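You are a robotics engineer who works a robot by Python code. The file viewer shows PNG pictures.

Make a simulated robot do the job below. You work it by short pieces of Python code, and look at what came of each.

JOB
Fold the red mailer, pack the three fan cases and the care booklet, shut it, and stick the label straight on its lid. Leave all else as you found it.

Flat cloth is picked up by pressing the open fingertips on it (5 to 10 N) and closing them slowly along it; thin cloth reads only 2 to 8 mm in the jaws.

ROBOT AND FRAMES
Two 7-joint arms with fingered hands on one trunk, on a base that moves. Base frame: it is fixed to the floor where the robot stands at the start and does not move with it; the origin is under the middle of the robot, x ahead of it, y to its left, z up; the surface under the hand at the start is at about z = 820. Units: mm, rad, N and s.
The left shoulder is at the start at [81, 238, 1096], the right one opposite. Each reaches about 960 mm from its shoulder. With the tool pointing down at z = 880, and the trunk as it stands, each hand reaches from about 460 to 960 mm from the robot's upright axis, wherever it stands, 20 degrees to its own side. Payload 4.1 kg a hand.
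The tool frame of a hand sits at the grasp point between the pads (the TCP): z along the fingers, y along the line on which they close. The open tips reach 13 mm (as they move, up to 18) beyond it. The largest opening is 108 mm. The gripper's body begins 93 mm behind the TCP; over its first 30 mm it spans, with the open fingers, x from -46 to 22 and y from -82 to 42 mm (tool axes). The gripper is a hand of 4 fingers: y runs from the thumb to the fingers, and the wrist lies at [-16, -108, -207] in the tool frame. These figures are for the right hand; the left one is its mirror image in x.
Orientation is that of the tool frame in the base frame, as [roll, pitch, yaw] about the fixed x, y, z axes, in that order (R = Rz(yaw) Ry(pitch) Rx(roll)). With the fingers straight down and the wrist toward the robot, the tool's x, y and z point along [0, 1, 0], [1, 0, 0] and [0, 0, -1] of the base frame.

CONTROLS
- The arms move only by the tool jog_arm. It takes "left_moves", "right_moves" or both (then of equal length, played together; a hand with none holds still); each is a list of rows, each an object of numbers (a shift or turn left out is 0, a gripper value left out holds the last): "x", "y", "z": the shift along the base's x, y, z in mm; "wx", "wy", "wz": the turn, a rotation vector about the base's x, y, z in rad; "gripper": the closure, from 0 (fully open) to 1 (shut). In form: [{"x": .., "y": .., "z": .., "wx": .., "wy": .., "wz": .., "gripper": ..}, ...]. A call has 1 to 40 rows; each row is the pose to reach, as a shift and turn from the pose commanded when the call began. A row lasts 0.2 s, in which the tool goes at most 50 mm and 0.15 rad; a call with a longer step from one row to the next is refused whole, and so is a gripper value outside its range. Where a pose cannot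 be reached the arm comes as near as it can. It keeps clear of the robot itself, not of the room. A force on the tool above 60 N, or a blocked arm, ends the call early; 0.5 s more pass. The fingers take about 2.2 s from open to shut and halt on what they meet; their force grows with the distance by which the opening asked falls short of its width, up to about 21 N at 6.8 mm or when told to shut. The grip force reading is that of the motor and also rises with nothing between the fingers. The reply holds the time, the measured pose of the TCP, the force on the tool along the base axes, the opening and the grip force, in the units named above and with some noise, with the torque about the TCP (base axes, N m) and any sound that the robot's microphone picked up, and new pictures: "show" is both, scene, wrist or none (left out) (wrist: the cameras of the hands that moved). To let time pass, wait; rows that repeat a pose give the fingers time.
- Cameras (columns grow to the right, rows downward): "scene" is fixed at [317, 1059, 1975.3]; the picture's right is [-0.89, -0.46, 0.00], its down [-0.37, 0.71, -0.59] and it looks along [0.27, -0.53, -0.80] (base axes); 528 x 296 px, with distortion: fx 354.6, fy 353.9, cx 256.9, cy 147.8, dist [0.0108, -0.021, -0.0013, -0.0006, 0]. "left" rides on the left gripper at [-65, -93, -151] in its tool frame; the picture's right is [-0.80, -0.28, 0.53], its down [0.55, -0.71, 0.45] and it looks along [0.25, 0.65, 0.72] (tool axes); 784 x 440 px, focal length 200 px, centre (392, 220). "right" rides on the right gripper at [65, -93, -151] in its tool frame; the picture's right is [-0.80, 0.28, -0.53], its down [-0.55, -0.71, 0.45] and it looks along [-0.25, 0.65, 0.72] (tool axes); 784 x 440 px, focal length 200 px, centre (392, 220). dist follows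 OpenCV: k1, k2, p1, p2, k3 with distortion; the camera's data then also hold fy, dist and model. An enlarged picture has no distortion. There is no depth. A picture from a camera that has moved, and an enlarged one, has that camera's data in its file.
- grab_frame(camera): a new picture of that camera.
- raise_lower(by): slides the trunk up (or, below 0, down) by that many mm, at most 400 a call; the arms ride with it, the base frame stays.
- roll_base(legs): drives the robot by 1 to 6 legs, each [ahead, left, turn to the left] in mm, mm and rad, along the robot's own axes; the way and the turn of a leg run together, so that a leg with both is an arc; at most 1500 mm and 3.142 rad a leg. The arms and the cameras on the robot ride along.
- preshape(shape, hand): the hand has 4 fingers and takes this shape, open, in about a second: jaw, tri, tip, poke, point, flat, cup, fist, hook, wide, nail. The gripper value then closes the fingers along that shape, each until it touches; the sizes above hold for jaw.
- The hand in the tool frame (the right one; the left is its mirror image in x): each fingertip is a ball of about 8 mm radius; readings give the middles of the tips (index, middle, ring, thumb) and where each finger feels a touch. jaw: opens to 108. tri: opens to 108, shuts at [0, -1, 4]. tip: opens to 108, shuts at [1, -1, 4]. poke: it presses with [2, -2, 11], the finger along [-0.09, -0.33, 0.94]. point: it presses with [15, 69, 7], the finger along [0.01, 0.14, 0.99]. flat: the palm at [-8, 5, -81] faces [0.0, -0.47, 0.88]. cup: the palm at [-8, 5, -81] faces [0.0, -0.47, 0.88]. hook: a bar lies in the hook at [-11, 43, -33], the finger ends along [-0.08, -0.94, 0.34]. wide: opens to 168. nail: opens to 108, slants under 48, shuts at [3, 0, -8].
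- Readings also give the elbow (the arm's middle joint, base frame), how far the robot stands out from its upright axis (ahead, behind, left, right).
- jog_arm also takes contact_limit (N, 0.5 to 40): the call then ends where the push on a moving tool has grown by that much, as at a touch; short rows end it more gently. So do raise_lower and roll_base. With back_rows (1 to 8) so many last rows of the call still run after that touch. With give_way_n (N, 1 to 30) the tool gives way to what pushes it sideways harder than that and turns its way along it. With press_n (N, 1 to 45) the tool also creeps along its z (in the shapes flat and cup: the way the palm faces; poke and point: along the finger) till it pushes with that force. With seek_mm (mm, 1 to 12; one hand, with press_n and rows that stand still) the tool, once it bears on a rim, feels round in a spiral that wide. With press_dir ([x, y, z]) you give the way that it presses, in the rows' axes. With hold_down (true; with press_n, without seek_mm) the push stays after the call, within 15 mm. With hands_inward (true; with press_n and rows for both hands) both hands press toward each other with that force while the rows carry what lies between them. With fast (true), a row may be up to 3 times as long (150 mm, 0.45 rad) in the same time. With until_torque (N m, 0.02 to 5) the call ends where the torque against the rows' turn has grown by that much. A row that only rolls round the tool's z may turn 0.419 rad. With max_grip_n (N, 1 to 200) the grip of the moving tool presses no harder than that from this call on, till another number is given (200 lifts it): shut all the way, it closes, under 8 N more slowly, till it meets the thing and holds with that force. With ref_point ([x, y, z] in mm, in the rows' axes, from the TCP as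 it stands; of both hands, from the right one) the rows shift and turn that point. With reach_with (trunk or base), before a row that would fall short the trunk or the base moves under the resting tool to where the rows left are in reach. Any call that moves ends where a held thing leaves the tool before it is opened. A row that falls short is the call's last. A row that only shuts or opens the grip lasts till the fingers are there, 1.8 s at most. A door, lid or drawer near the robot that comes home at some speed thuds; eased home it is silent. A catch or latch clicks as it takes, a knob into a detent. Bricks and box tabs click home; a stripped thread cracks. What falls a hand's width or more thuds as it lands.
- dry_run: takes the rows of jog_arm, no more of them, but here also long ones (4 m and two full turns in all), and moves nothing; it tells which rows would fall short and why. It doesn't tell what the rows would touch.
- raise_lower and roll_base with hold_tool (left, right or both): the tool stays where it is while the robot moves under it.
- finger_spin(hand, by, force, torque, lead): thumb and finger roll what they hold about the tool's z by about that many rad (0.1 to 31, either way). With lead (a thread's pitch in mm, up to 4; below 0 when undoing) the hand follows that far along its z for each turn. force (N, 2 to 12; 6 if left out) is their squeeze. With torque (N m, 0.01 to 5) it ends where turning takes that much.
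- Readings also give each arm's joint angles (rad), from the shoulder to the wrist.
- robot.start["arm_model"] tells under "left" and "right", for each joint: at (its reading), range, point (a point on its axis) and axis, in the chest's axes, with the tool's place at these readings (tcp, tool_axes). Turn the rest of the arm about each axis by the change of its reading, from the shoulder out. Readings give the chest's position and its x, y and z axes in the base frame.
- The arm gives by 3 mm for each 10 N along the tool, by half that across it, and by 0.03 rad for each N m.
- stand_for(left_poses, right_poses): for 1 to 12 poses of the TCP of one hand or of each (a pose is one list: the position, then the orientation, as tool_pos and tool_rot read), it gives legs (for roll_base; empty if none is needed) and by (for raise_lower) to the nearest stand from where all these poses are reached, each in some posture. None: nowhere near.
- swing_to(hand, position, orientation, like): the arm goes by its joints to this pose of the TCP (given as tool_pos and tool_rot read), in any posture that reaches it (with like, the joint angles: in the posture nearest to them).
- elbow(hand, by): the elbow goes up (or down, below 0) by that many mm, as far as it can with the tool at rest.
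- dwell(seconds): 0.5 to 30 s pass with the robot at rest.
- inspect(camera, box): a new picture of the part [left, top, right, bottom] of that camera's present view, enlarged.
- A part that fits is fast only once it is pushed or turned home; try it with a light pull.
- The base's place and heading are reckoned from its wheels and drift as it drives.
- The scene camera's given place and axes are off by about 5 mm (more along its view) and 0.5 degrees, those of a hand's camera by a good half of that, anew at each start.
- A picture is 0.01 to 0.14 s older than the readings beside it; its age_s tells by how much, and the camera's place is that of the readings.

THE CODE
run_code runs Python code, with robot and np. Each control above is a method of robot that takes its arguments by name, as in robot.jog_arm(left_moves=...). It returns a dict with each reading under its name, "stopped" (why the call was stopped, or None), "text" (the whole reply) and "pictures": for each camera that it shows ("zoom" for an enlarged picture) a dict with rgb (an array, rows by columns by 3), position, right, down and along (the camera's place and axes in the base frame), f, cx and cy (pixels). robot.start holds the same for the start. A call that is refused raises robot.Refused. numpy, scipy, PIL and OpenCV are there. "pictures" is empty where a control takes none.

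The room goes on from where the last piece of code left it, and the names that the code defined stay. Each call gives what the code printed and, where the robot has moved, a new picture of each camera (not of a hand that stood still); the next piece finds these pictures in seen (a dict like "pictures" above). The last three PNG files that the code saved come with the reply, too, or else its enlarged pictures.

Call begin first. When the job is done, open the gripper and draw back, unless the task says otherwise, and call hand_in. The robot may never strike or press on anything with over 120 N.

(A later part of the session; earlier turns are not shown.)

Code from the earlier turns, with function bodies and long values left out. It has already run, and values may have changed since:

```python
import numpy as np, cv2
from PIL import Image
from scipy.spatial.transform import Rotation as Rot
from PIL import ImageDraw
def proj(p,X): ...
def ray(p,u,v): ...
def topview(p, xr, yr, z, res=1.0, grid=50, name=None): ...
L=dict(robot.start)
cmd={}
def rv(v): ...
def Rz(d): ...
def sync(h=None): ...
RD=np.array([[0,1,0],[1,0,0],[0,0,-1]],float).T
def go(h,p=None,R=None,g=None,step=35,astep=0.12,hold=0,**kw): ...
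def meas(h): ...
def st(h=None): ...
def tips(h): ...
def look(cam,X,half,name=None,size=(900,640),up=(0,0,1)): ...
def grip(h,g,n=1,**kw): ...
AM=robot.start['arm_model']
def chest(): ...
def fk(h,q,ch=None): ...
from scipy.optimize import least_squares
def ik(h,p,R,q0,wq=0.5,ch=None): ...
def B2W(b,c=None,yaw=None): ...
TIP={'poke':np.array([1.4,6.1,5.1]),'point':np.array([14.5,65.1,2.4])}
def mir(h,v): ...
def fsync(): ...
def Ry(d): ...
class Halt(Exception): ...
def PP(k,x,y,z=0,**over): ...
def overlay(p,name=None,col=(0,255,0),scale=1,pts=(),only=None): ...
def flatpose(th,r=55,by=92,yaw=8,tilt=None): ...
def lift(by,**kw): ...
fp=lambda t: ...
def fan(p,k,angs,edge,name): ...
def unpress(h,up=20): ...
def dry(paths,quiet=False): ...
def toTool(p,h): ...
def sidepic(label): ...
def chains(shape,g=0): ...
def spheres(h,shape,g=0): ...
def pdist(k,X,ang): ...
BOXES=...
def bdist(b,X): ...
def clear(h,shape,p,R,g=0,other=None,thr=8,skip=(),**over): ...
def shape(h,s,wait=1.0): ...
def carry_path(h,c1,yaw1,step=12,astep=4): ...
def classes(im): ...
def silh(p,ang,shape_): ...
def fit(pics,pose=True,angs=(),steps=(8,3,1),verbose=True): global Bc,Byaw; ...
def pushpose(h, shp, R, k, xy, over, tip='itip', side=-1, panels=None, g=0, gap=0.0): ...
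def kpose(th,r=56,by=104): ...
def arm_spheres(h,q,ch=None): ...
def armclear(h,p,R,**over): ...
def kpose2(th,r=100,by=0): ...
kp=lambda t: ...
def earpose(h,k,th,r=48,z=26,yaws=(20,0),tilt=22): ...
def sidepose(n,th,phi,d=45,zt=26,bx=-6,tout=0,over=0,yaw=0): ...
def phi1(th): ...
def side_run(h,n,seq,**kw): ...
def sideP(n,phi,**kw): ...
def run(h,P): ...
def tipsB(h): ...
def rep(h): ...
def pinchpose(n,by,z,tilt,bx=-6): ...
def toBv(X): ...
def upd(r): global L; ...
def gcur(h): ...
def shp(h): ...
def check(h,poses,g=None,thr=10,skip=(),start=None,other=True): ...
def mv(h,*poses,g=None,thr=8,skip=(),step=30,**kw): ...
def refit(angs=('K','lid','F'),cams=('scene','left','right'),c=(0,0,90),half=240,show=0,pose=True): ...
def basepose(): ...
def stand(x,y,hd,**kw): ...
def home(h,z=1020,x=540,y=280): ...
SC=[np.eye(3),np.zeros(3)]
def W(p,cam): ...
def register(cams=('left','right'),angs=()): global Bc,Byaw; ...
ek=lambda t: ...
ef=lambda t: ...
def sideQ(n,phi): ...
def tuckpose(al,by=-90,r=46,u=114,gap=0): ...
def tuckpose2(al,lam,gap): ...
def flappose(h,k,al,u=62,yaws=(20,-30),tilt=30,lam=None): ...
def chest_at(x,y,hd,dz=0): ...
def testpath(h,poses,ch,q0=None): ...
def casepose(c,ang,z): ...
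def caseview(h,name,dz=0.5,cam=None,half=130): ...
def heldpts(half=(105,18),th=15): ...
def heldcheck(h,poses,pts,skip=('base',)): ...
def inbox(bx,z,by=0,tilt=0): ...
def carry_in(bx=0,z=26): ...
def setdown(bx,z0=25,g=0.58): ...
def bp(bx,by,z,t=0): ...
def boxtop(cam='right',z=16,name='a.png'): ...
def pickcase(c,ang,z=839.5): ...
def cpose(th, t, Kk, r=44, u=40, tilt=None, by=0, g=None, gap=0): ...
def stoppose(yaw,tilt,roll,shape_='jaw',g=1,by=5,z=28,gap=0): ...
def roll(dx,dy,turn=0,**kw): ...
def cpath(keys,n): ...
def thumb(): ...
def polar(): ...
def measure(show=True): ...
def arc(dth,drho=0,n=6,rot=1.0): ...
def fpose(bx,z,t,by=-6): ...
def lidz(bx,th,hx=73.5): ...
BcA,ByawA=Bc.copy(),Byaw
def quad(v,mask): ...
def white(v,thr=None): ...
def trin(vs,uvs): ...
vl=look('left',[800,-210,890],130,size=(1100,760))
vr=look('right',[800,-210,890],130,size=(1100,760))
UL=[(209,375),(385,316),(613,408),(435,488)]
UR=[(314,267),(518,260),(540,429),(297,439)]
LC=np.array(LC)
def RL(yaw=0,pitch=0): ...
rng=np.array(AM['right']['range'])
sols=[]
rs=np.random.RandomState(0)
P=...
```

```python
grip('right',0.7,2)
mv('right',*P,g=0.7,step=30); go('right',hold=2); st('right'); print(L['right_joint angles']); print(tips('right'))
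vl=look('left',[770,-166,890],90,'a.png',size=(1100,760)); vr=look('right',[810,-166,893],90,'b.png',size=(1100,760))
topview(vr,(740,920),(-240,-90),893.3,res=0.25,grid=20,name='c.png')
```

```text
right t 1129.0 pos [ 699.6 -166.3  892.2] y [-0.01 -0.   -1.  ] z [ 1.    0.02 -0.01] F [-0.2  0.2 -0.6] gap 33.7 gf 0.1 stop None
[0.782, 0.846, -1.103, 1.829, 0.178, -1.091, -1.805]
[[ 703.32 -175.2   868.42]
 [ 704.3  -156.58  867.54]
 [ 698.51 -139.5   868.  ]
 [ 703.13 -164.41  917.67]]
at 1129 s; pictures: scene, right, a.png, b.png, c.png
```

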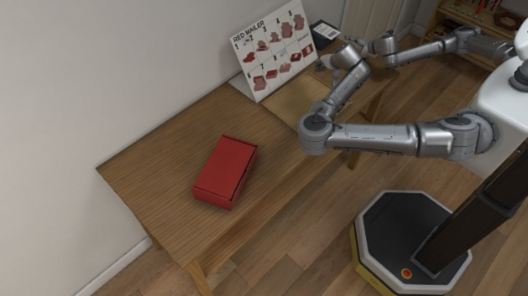

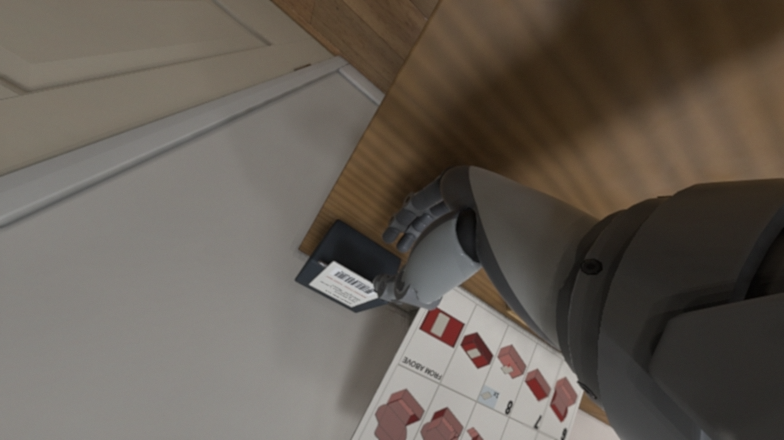

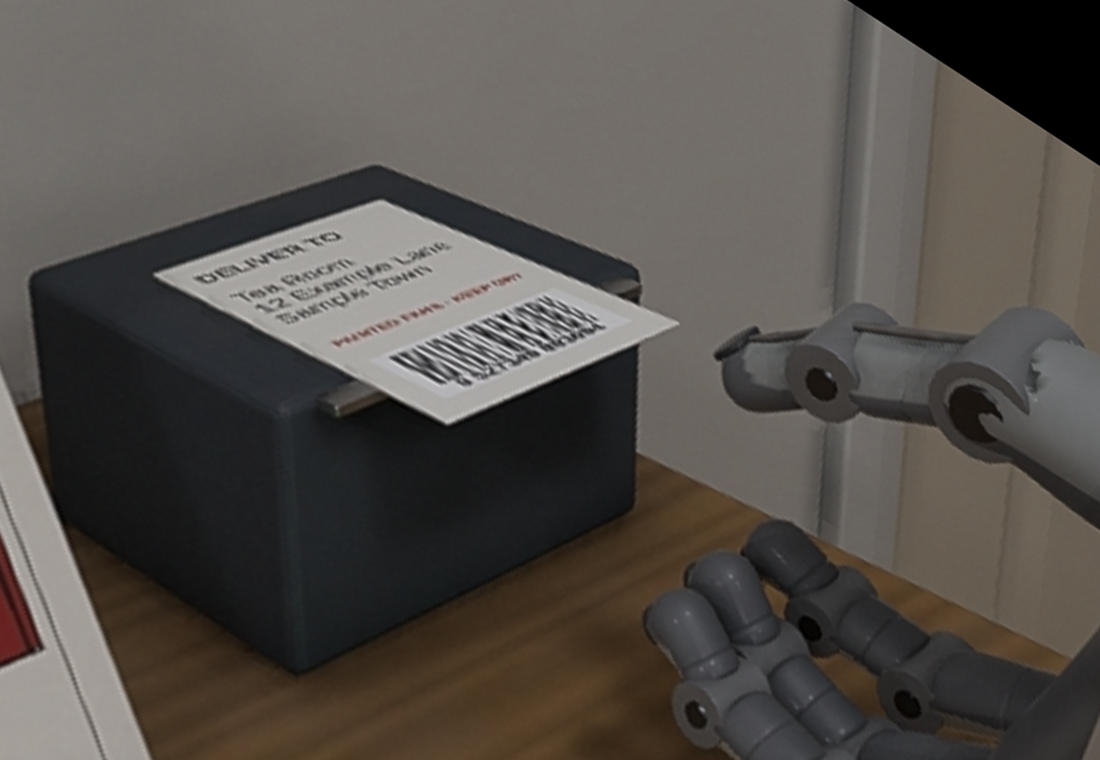

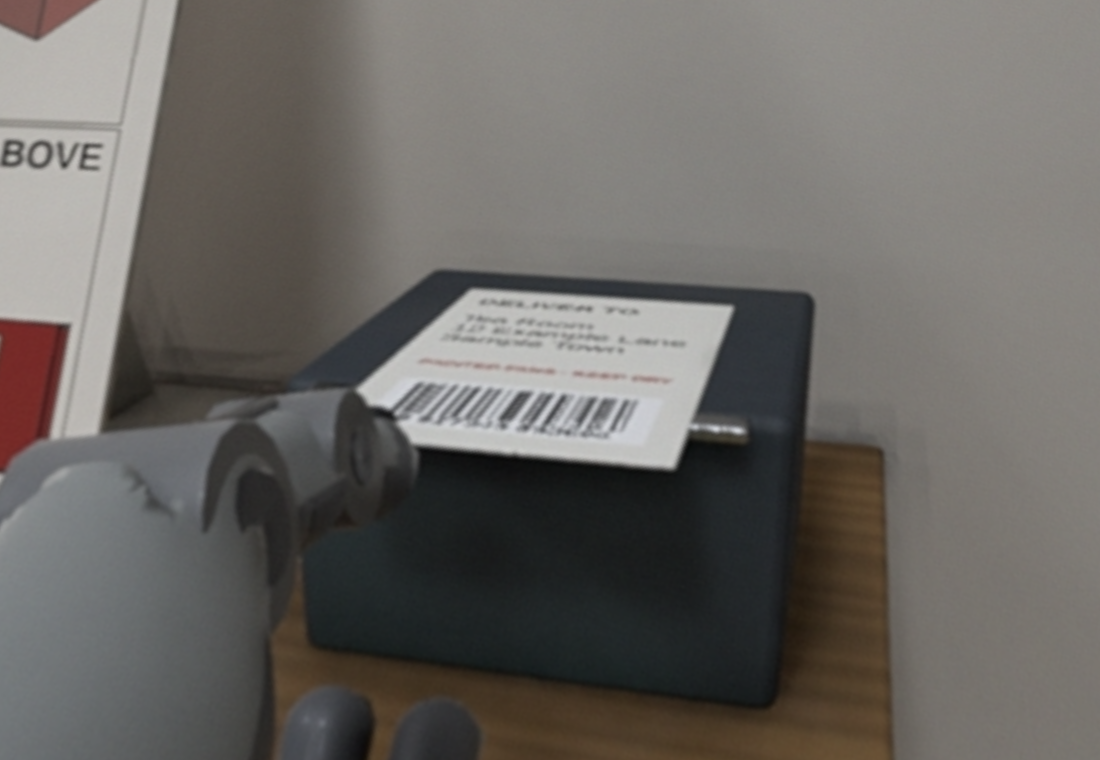

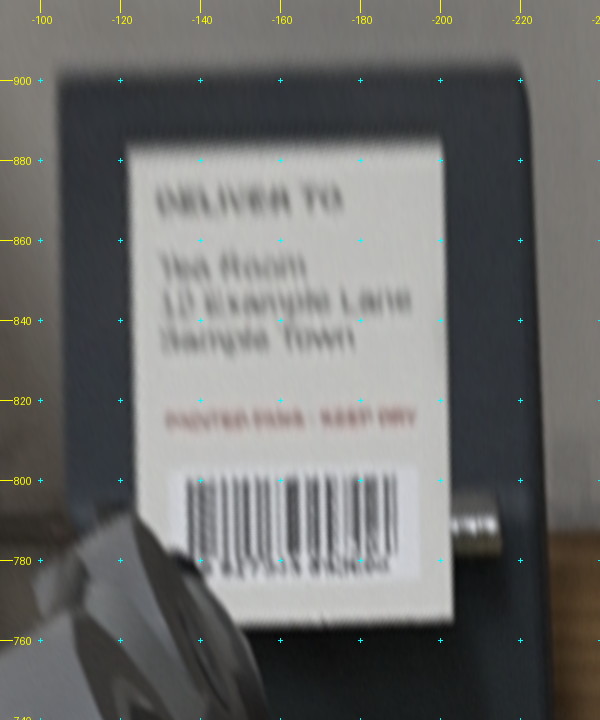

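```python
fsync(); go('right',[750,-166.2,893.8],RL(1.1),step=12); go('right',[772.5,-165.9,893.8],RL(1.1),step=4,hold=2,contact_limit=3)
sync('right'); st('right'); print(tips('right'))
grip('right',0.9,2,max_grip_n=7); print(tips('right'))
look('left',[775,-166,893],55,'a.png',size=(1100,760))
grip('right',1,5,max_grip_n=7); st('right'); print(tips('right'),L.get('right_touch'))
look('left',[800,-166,893],80,'b.png',size=(1100,760)); look('right',[810,-166,893],80,'c.png',size=(1100,760))
```

```text
right t 1132.6 pos [ 773.2 -166.6  894.2] y [-0.  0. -1.] z [ 1.    0.02 -0.  ] F [-0.1  0.3  0.4] gap 33.7 gf 0.1 stop None
[[ 776.95 -175.36  870.37]
 [ 777.98 -156.74  869.62]
 [ 772.25 -139.65  870.18]
 [ 776.6  -164.91  919.7 ]]
[[ 776.86 -174.52  881.09]
 [ 778.4  -156.88  881.41]
 [ 772.64 -139.5   880.73]
 [ 776.51 -166.85  908.1 ]]
right t 1136.0 pos [ 773.3 -166.7  894.4] y [-0.  0. -1.] z [ 1.    0.02 -0.  ] F [ 0.5 -0.   0. ] gap 0.0 gf 7.1 stop None
[[ 778.09 -175.37  889.88]
 [ 776.03 -156.91  889.42]
 [ 773.19 -139.06  890.85]
 [ 775.57 -168.04  902.79]] [[9.0, -1.1, 3.8], [-9.2, -1.7, 3.0], [-27.2, -2.9, -0.1], [1.3, -1.8, 2.7]]
at 1136 s; pictures: scene, right, a.png, b.png, c.png
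```

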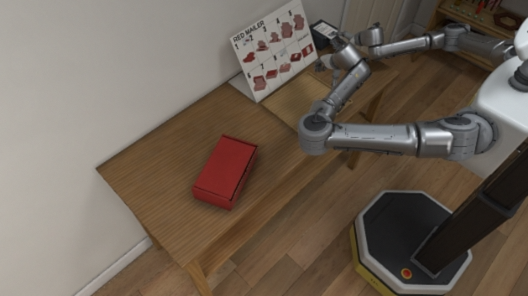

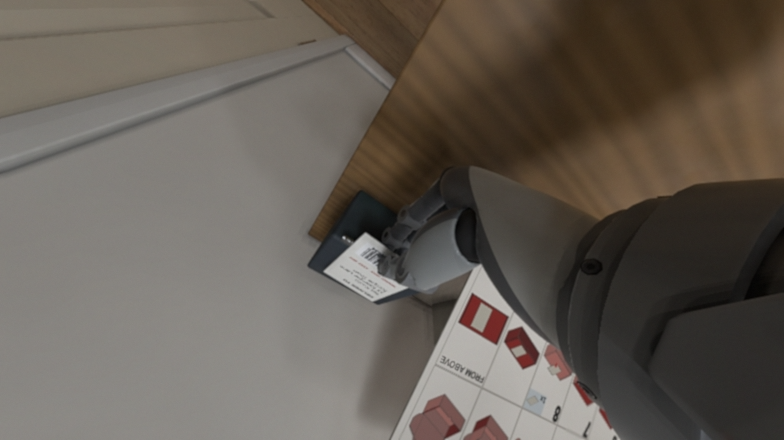

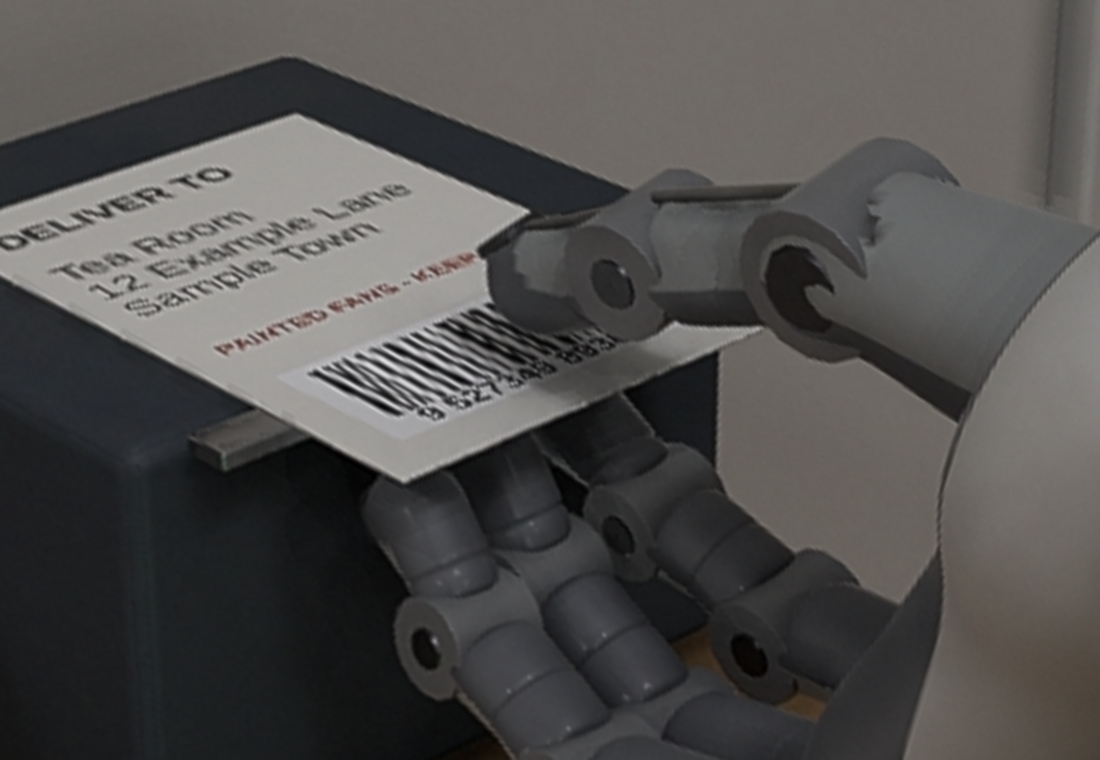

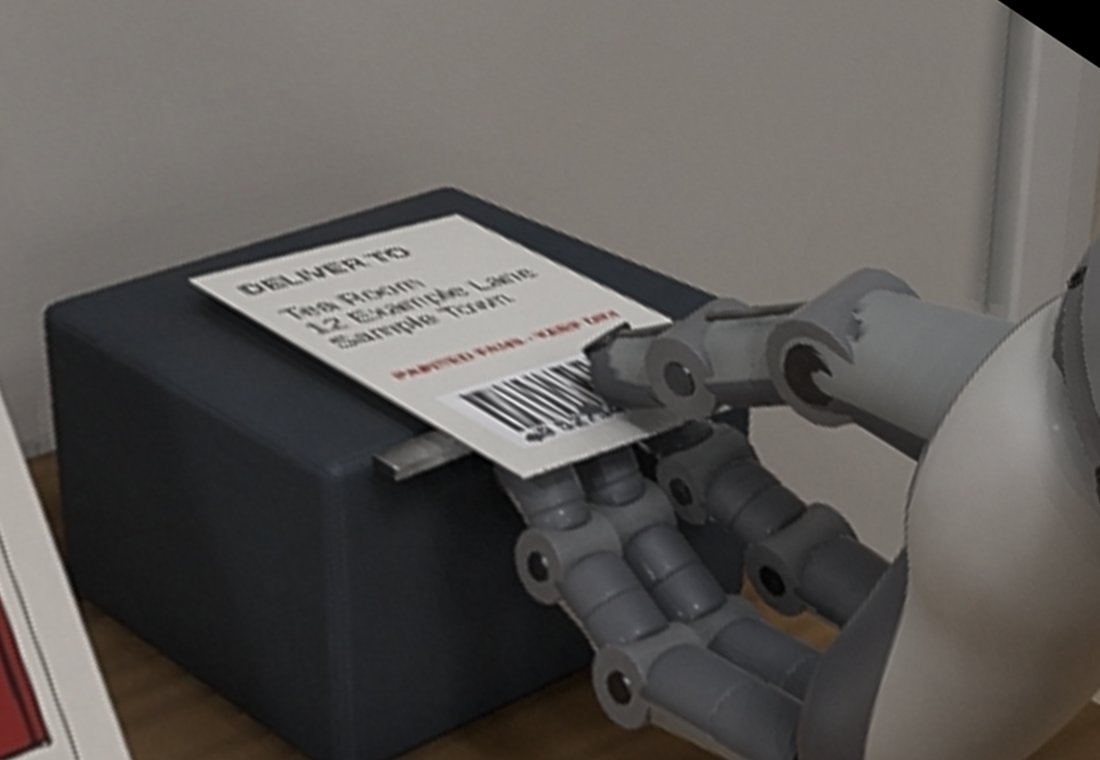

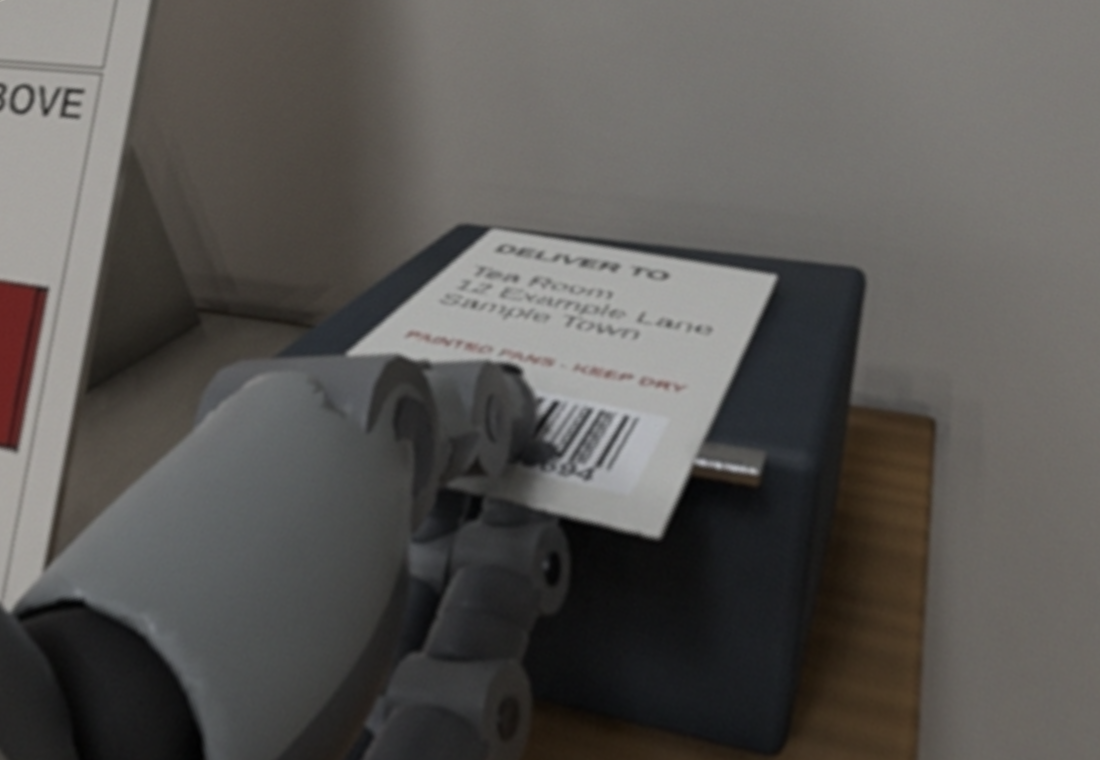

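```python
p,R=cmd['right']
try:
    go('right',p+[-4,0,10],step=4); go('right',p+[-60,0,25],step=10); go('right',p+[-130,20,40],step=15,hold=2)
except Halt as e: print(e)
st('right'); print(L.get('right_touch'))
p,R=meas('right'); c=p+R@[0,0,50]
vl=look('left',c,85,'a.png',size=(1100,760)); vr=look('right',c,85,'b.png',size=(1100,760)); look('scene',[800,-166,890],130,'c.png')
```

```text
right t 1140.6 pos [ 643.6 -146.   934. ] y [-0.  0. -1.] z [ 1.    0.02 -0.  ] F [-0.1  0.7 -0.2] gap 0.0 gf 7.1 stop None
[[8.9, -1.3, 3.4], [-9.0, -2.1, 3.3], [-27.4, -2.8, 0.3], [-0.2, -1.6, 2.9]]
at 1141 s; pictures: scene, right, a.png, b.png, c.png
```

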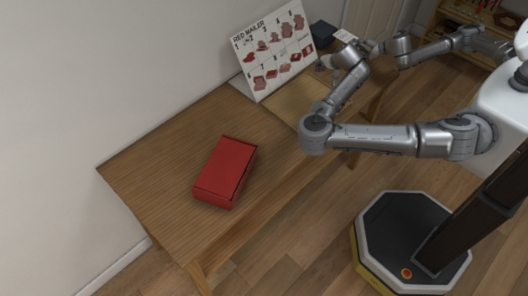

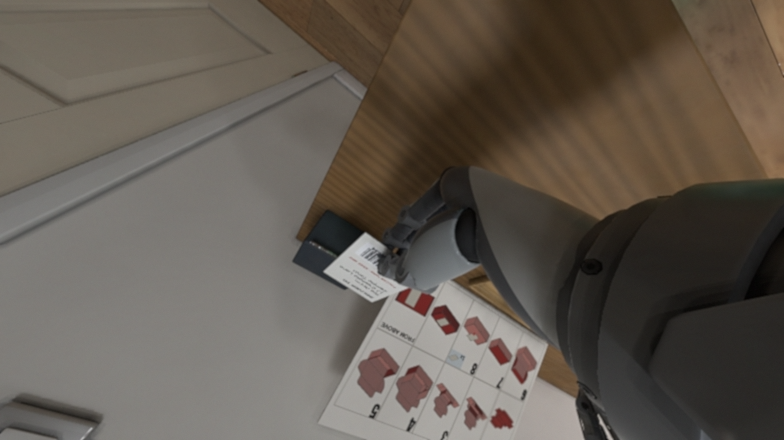

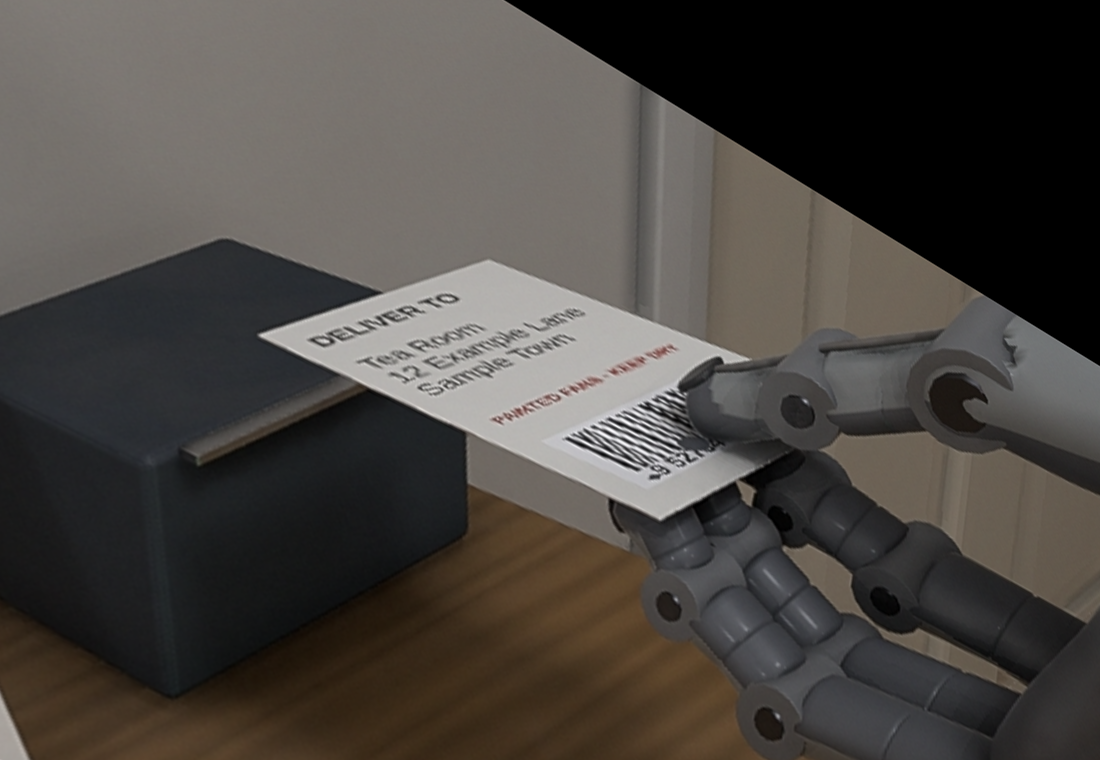

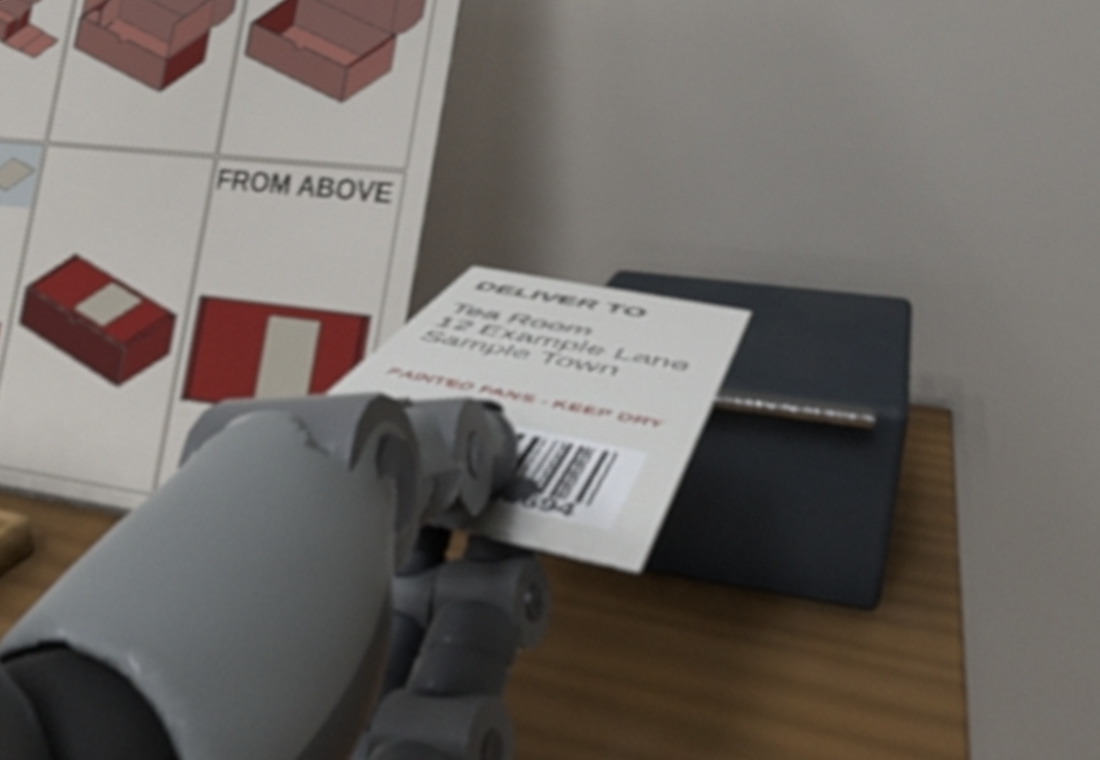

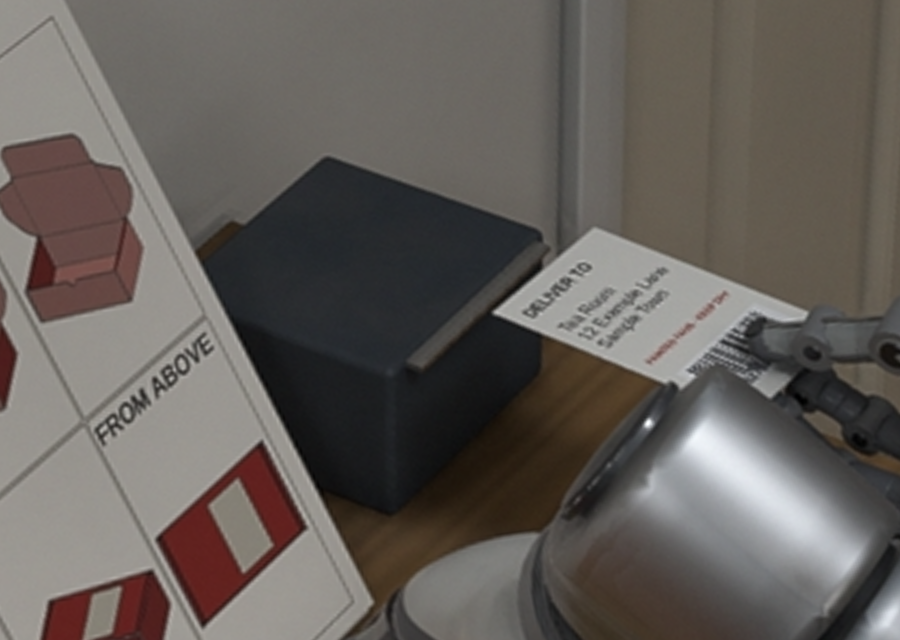

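```python
LX,LY=58,38.8
LCN={'FL':(LX,LY,0),'FR':(LX,-LY,0),'NL':(-LX,LY,0),'NR':(-LX,-LY,0)}
def fitlabel(obs,p0,R0):
    def f(x):
        Q=rv(x[3:])@R0; r=[]
        for v,k,uv in obs:
            X=p0+x[:3]+Q@np.array(LCN[k],float); o,d=ray(v,*uv); d=d/np.linalg.norm(d); w=X-o; r+=list(w-d*(w@d))
        return np.array(r)
    s=least_squares(f,np.zeros(6)); print('res',np.abs(s.fun).max().round(2)); return p0+s.x[:3],rv(s.x[3:])@R0
pL,RLb=fitlabel([(vl,'FL',(258,334)),(vl,'FR',(490,260)),(vl,'NL',(662,520)),(vr,'FL',(473,266)),(vr,'FR',(752,311)),(vr,'NR',(640,573))],c,np.eye(3))
LH=(R.T@(pL-p),R.T@RLb); print(LH[0].round(1),Rot.from_matrix(RL().T.T@LH[1]).as_euler('xyz',degrees=True).round(1))
Bc,Byaw=BcA.copy(),ByawA
def labelhand(pitch,lift_=0,by=-20,bxfar=57.5,zlid=73.3):
    # far edge on the lid at bxfar, near end raised by pitch
    Q=Rz(Byaw)@Ry(pitch); far=B2W((bxfar,by,zlid+lift_)); pl=far-Q@np.array([LX,0,0.]); Rh=Q@LH[1].T
    return pl-Rh@LH[0],Rh
for pt in (12,15,18,21):
    ph,Rh=labelhand(pt); print(pt,toBv(ph).round(1),clear('right','jaw',ph,Rh,1,thr=15))
for cnd in [(-100,620,0),(-130,640,0),(-130,560,15),(-150,520,20),(-100,500,20)]:
    o,q=testpath('right',[labelhand(10,60),labelhand(18),(labelhand(18)[0]-Rz(Byaw)[:,0]*60,labelhand(18)[1])],chest_at(*cnd))
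    o2,q2=testpath('left',[(B2W((30,-10,90)),Rz(Byaw-90)@Ry(-10)@RD)],chest_at(*cnd)); print(cnd,[(float(a),b,d) for a,b,d in o],q.round(2),o2)
```

```text
res 1.56
[-1.5 -3.6 44.4] [ 3.9 -2.1 -0.8]
12 [-43.1 -22.3  93.2] {'F': ('m1', -5.9), 'lid': ('m1', -2.1), 'tuck': ('m1', -2.0)}
15 [-41.9 -22.3  98.5] {'F': ('m1', 0.5), 'lid': ('m1', 3.8), 'tuck': ('m1', 3.8)}
18 [-40.5 -22.3 103.6] {'F': ('m1', 6.8), 'lid': ('m1', 10.0), 'tuck': ('m1', 10.0)}
21 [-38.8 -22.3 108.7] {'F': ('m1', 13.6)}
(-100, 620, 0) [(0.0, 4, 0.4), (0.0, 4, 0.49), (0.0, 4, 0.29)] [ 1.03  0.57 -1.23  2.22  0.61 -1.6  -1.91] [(np.float64(0.0), 4, 0.83)]
(-130, 640, 0) [(0.0, 4, 0.46), (0.0, 4, 0.55), (0.0, 4, 0.34)] [ 1.04  0.63 -1.2   2.17  0.64 -1.52 -1.98] [(np.float64(0.0), 4, 0.97)]
(-130, 560, 15) [(0.0, 4, 0.38), (0.0, 6, 0.45), (0.0, 4, 0.27)] [ 0.96  0.72 -1.15  2.24  0.6  -1.65 -1.82] [(np.float64(0.0), 2, 0.79)]
(-150, 520, 20) [(0.0, 6, 0.44), (0.0, 6, 0.46), (0.0, 4, 0.33)] [ 0.95  0.72 -1.11  2.18  0.61 -1.65 -1.8 ] [(np.float64(0.0), 2, 0.6)]
(-100, 500, 20) [(0.0, 6, 0.31), (0.0, 6, 0.34), (0.0, 6, 0.22)] [ 0.95  0.63 -1.15  2.25  0.56 -1.78 -1.72] [(np.float64(0.0), 2, 0.79)]
at 1141 s; pictures: none, as the robot has not moved
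```

```python
mv('right',([590,-180,985],RL(5,5)),step=20)
mv('left',home('left',z=1020,x=530))
stand(-130,640,0)
st('right'); print(L.get('right_touch'))
refit(('K',),cams=('left',)); c1,y1=Bc.copy(),Byaw
refit((),cams=('scene',)); c0,y0=Bc.copy(),Byaw
Q=Rz(y1-y0); t=np.r_[c1,0]-Q@np.r_[c0,0]; SC[0],SC[1]=Q@SC[0],Q@SC[1]+t; Bc,Byaw=c1,y1
refit((),show=3)
```

```text
base [-127.06  641.88    0.  ] -0.2 None
right t 1148.8 pos [529.  400.3 987. ] y [-0.09 -0.   -1.  ] z [ 0.99  0.08 -0.09] F [0.2 0.1 0.5] gap 0.0 gf 6.8 stop None
[[9.3, -0.8, 3.9], [-9.6, -2.8, 2.3], [-27.7, -3.6, -0.3], [0.2, -2.6, 2.8]]
fit [564.57 709.76] 25.6 {'K': 90.4}
fit [573.57 699.76] 24.5 {}
fit [564.97 709.36] 25.2 {}
at 1149 s; pictures: scene, right, left, a.png, b.png, c.png
```

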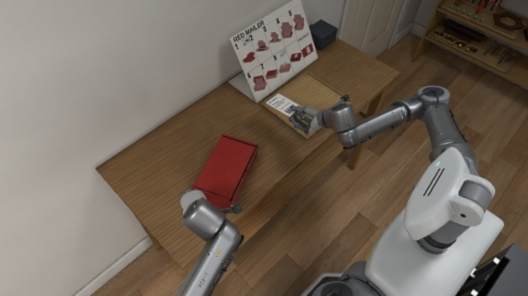

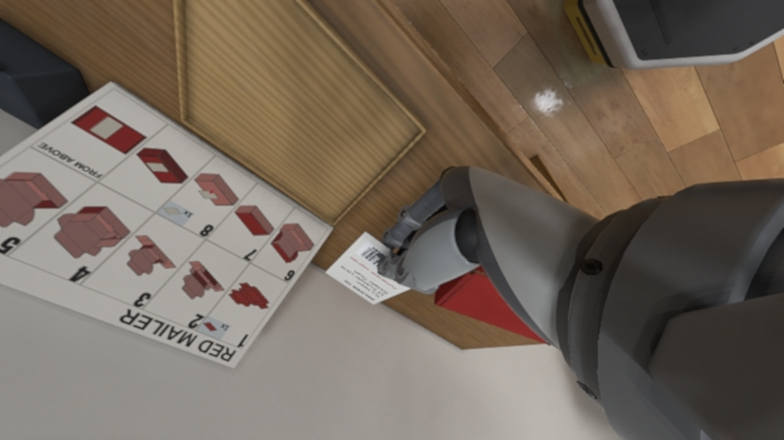

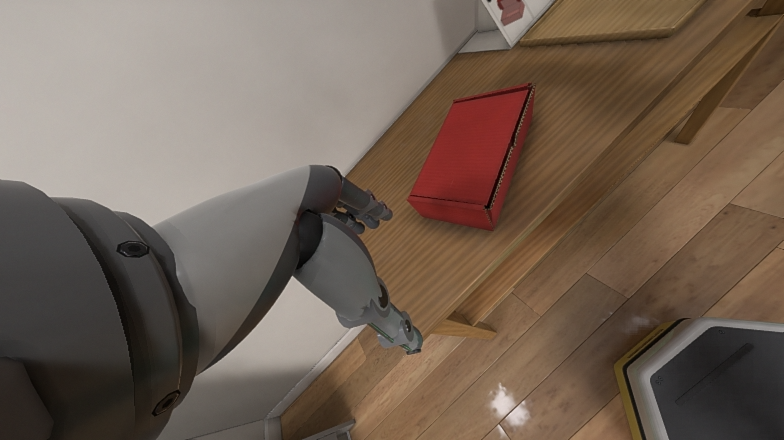

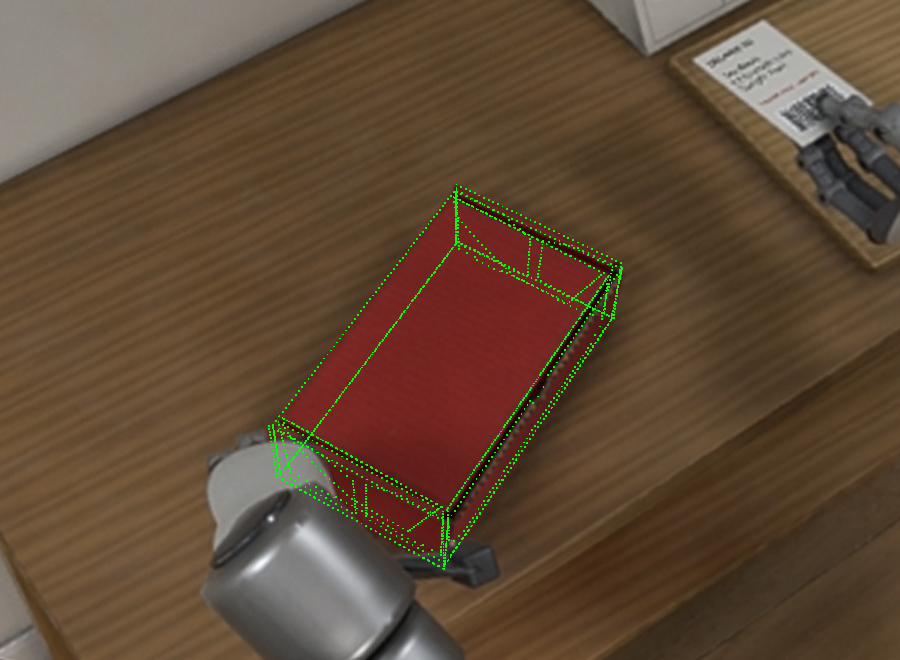

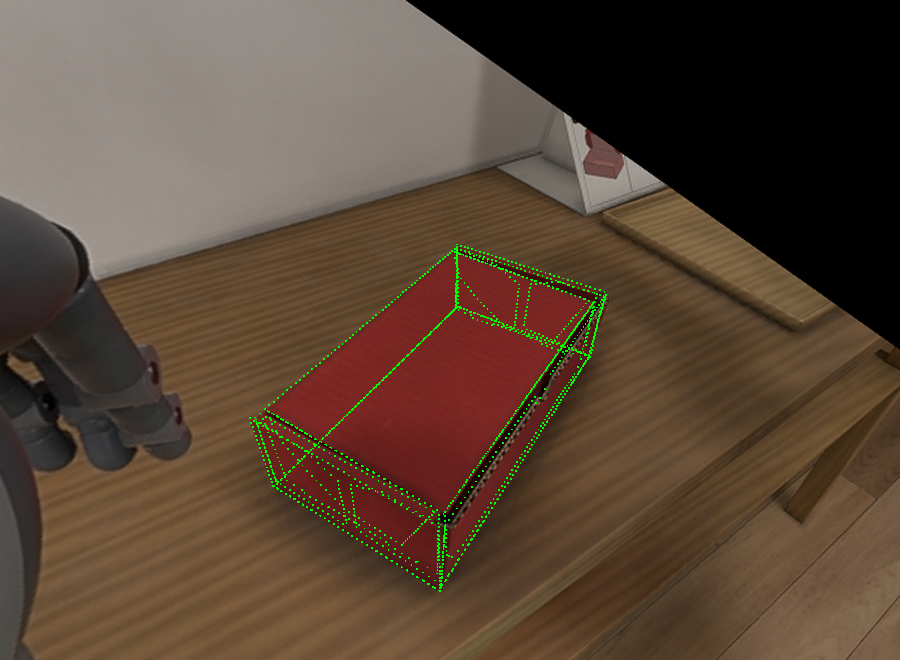

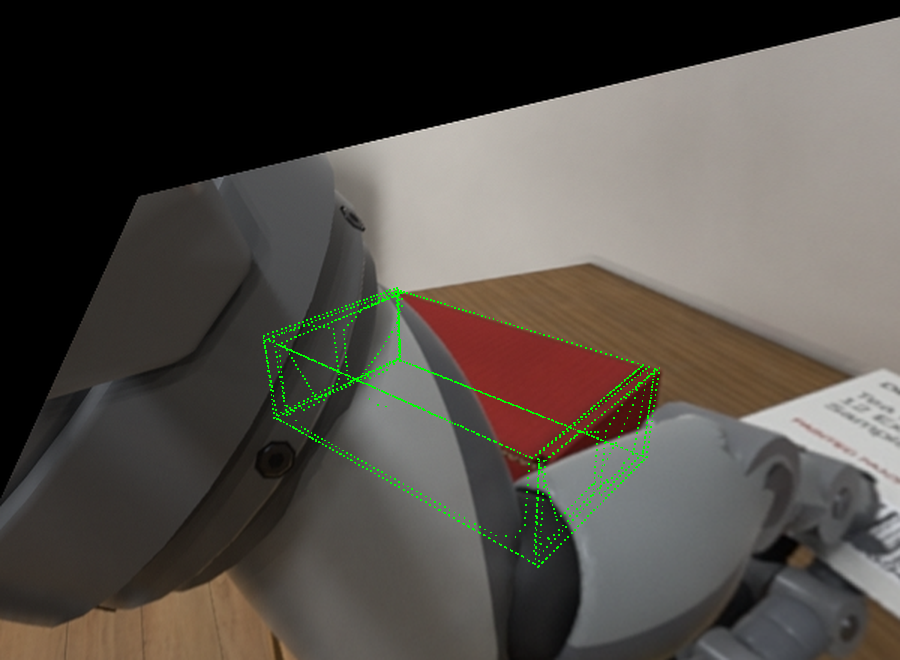

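```python
shape('left','point')
Rpin=Rz(Byaw-90)@Ry(-8)@RD
def pinpose(bx,by,z,R=None):
    R=Rpin if R is None else R
    return B2W((bx,by,z))-R@mir('left',TIP['point']),R
mv('left',pinpose(60,150,190),pinpose(60,90,140))
ph,Rh=labelhand(18,10)
mv('right',(labelhand(12,70)[0]+Rz(Byaw)@[-20,-120,0],labelhand(12,70)[1]),labelhand(16,50),(ph,Rh),step=15,astep=0.07); go('right',hold=3)
def labelnow():
    p,R=meas('right'); return p+R@LH[0],R@LH[1]
def edgefit(vs,p0,R0,dof=range(6),win=9,iters=3,flat=False):
    C=[np.array(LCN[k],float) for k in('FL','FR','NR','NL')]
    E=np.array([a+(b-a)*t for a,b in zip(C,C[1:]+C[:1]) for t in np.linspace(.04,.96,24)]); D=np.array([(b-a)/np.linalg.norm(b-a) for a,b in zip(C,C[1:]+C[:1]) for t in range(24)])
    from scipy.ndimage import map_coordinates,gaussian_filter
    dof=list(dof)
    for it in range(iters):
        obs=[]
        for v in vs:
            g=gaussian_filter(v['rgb'][...,1].astype(float),1.0); U=proj(v,E@R0.T+p0); U2=proj(v,(E+D)@R0.T+p0); T=U2-U; T/=np.linalg.norm(T,axis=1)[:,None]; Nn=np.c_[T[:,1],-T[:,0]]
            cen=proj(v,p0[None])[0]; Nn*=np.sign(((U-cen)*Nn).sum(1))[:,None]; sc=np.linalg.norm(v['position']-p0)/v['f']
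            w=(win if it==0 else win/2.5)/sc; s=np.arange(-w,w,0.5); lvl=np.percentile(map_coordinates(g,proj(v,(E*0.9)@R0.T+p0).T[::-1],order=1),70); idx=[];pts=[]
            for i in range(len(E)):
                pr=map_coordinates(g,(U[i]+s[:,None]*Nn[i]).T[::-1],order=1); k=6; sco=pr[:-2*k]-pr[2*k:]; sco=np.where((pr[:-2*k]>0.72*lvl),sco,0); j=int(np.argmax(sco))
                if sco[j]>0.45*lvl:
                    seg=pr[j:j+2*k+1]; mid=(seg[0]+seg[-1])/2; jj=int(np.argmax(seg<mid)); fr=(seg[jj-1]-mid)/(seg[jj-1]-seg[jj]); idx.append(i); pts.append(U[i]+(s[j+jj-1]+0.5*fr)*Nn[i])
            if idx: obs.append((v,np.array(idx),np.array(pts),Nn[idx],sc))
        def f(y):
            x=np.zeros(6); x[dof]=y; Q=rv(x[3:]/60)@R0
            return np.concatenate([((proj(v,E[i]@Q.T+p0+x[:3])-pt)*n).sum(1)*sc for v,i,pt,n,sc in obs])
        s_=least_squares(f,np.zeros(len(dof)),loss='cauchy',f_scale=0.4); x=np.zeros(6); x[dof]=s_.x; p0=p0+x[:3]; R0=rv(x[3:]/60)@R0
    print('n',[len(o[1]) for o in obs],'med',np.median(np.abs(s_.fun)).round(2)); return p0,R0
def showlabel(v,pl,Rl,name):
    overlay(v,name); I=Image.open(name).convert('RGB'); d=ImageDraw.Draw(I); C=np.array([LCN[k] for k in('FL','FR','NR','NL','FL')],float)
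    d.line([tuple(x) for x in proj(v,C@Rl.T+pl)],fill=(0,120,255)); I.save(name)
def labelB(pl,Rl):
    e=Rot.from_matrix(Rz(-Byaw)@Rl).as_euler('xyz',degrees=True); print('label roll,pitch,yaw',e.round(2),'far edge',toBv(pl+Rl@[LX,0,0]).round(1),'centre',toBv(pl).round(1)); return e
def survey(guess=None,cams=('left','right','scene'),dof=range(6)):
    vs=[look(k,B2W((0,0,70)),150,size=(1100,760)) for k in cams]
    pl,Rl=edgefit(vs,*(guess or labelnow()),dof=dof)
    for v,n in zip(vs,'abc'): showlabel(v,pl,Rl,n+'.png')
    labelB(pl,Rl); return vs,pl,Rl
labelB(*labelnow()); vs,pl,Rl=survey()
```

```text
label roll,pitch,yaw [-0.02 17.79  0.06] far edge [ 58.1 -19.6  82.2] centre [  2.9 -19.7  99.9]
n [75, 71, 81] med 0.17
label roll,pitch,yaw [ 3.96 16.66  2.91] far edge [ 60.1 -13.7  81.9] centre [  4.6 -16.5  98.5]
at 1163 s; pictures: scene, right, left, a.png, b.png, c.png
```

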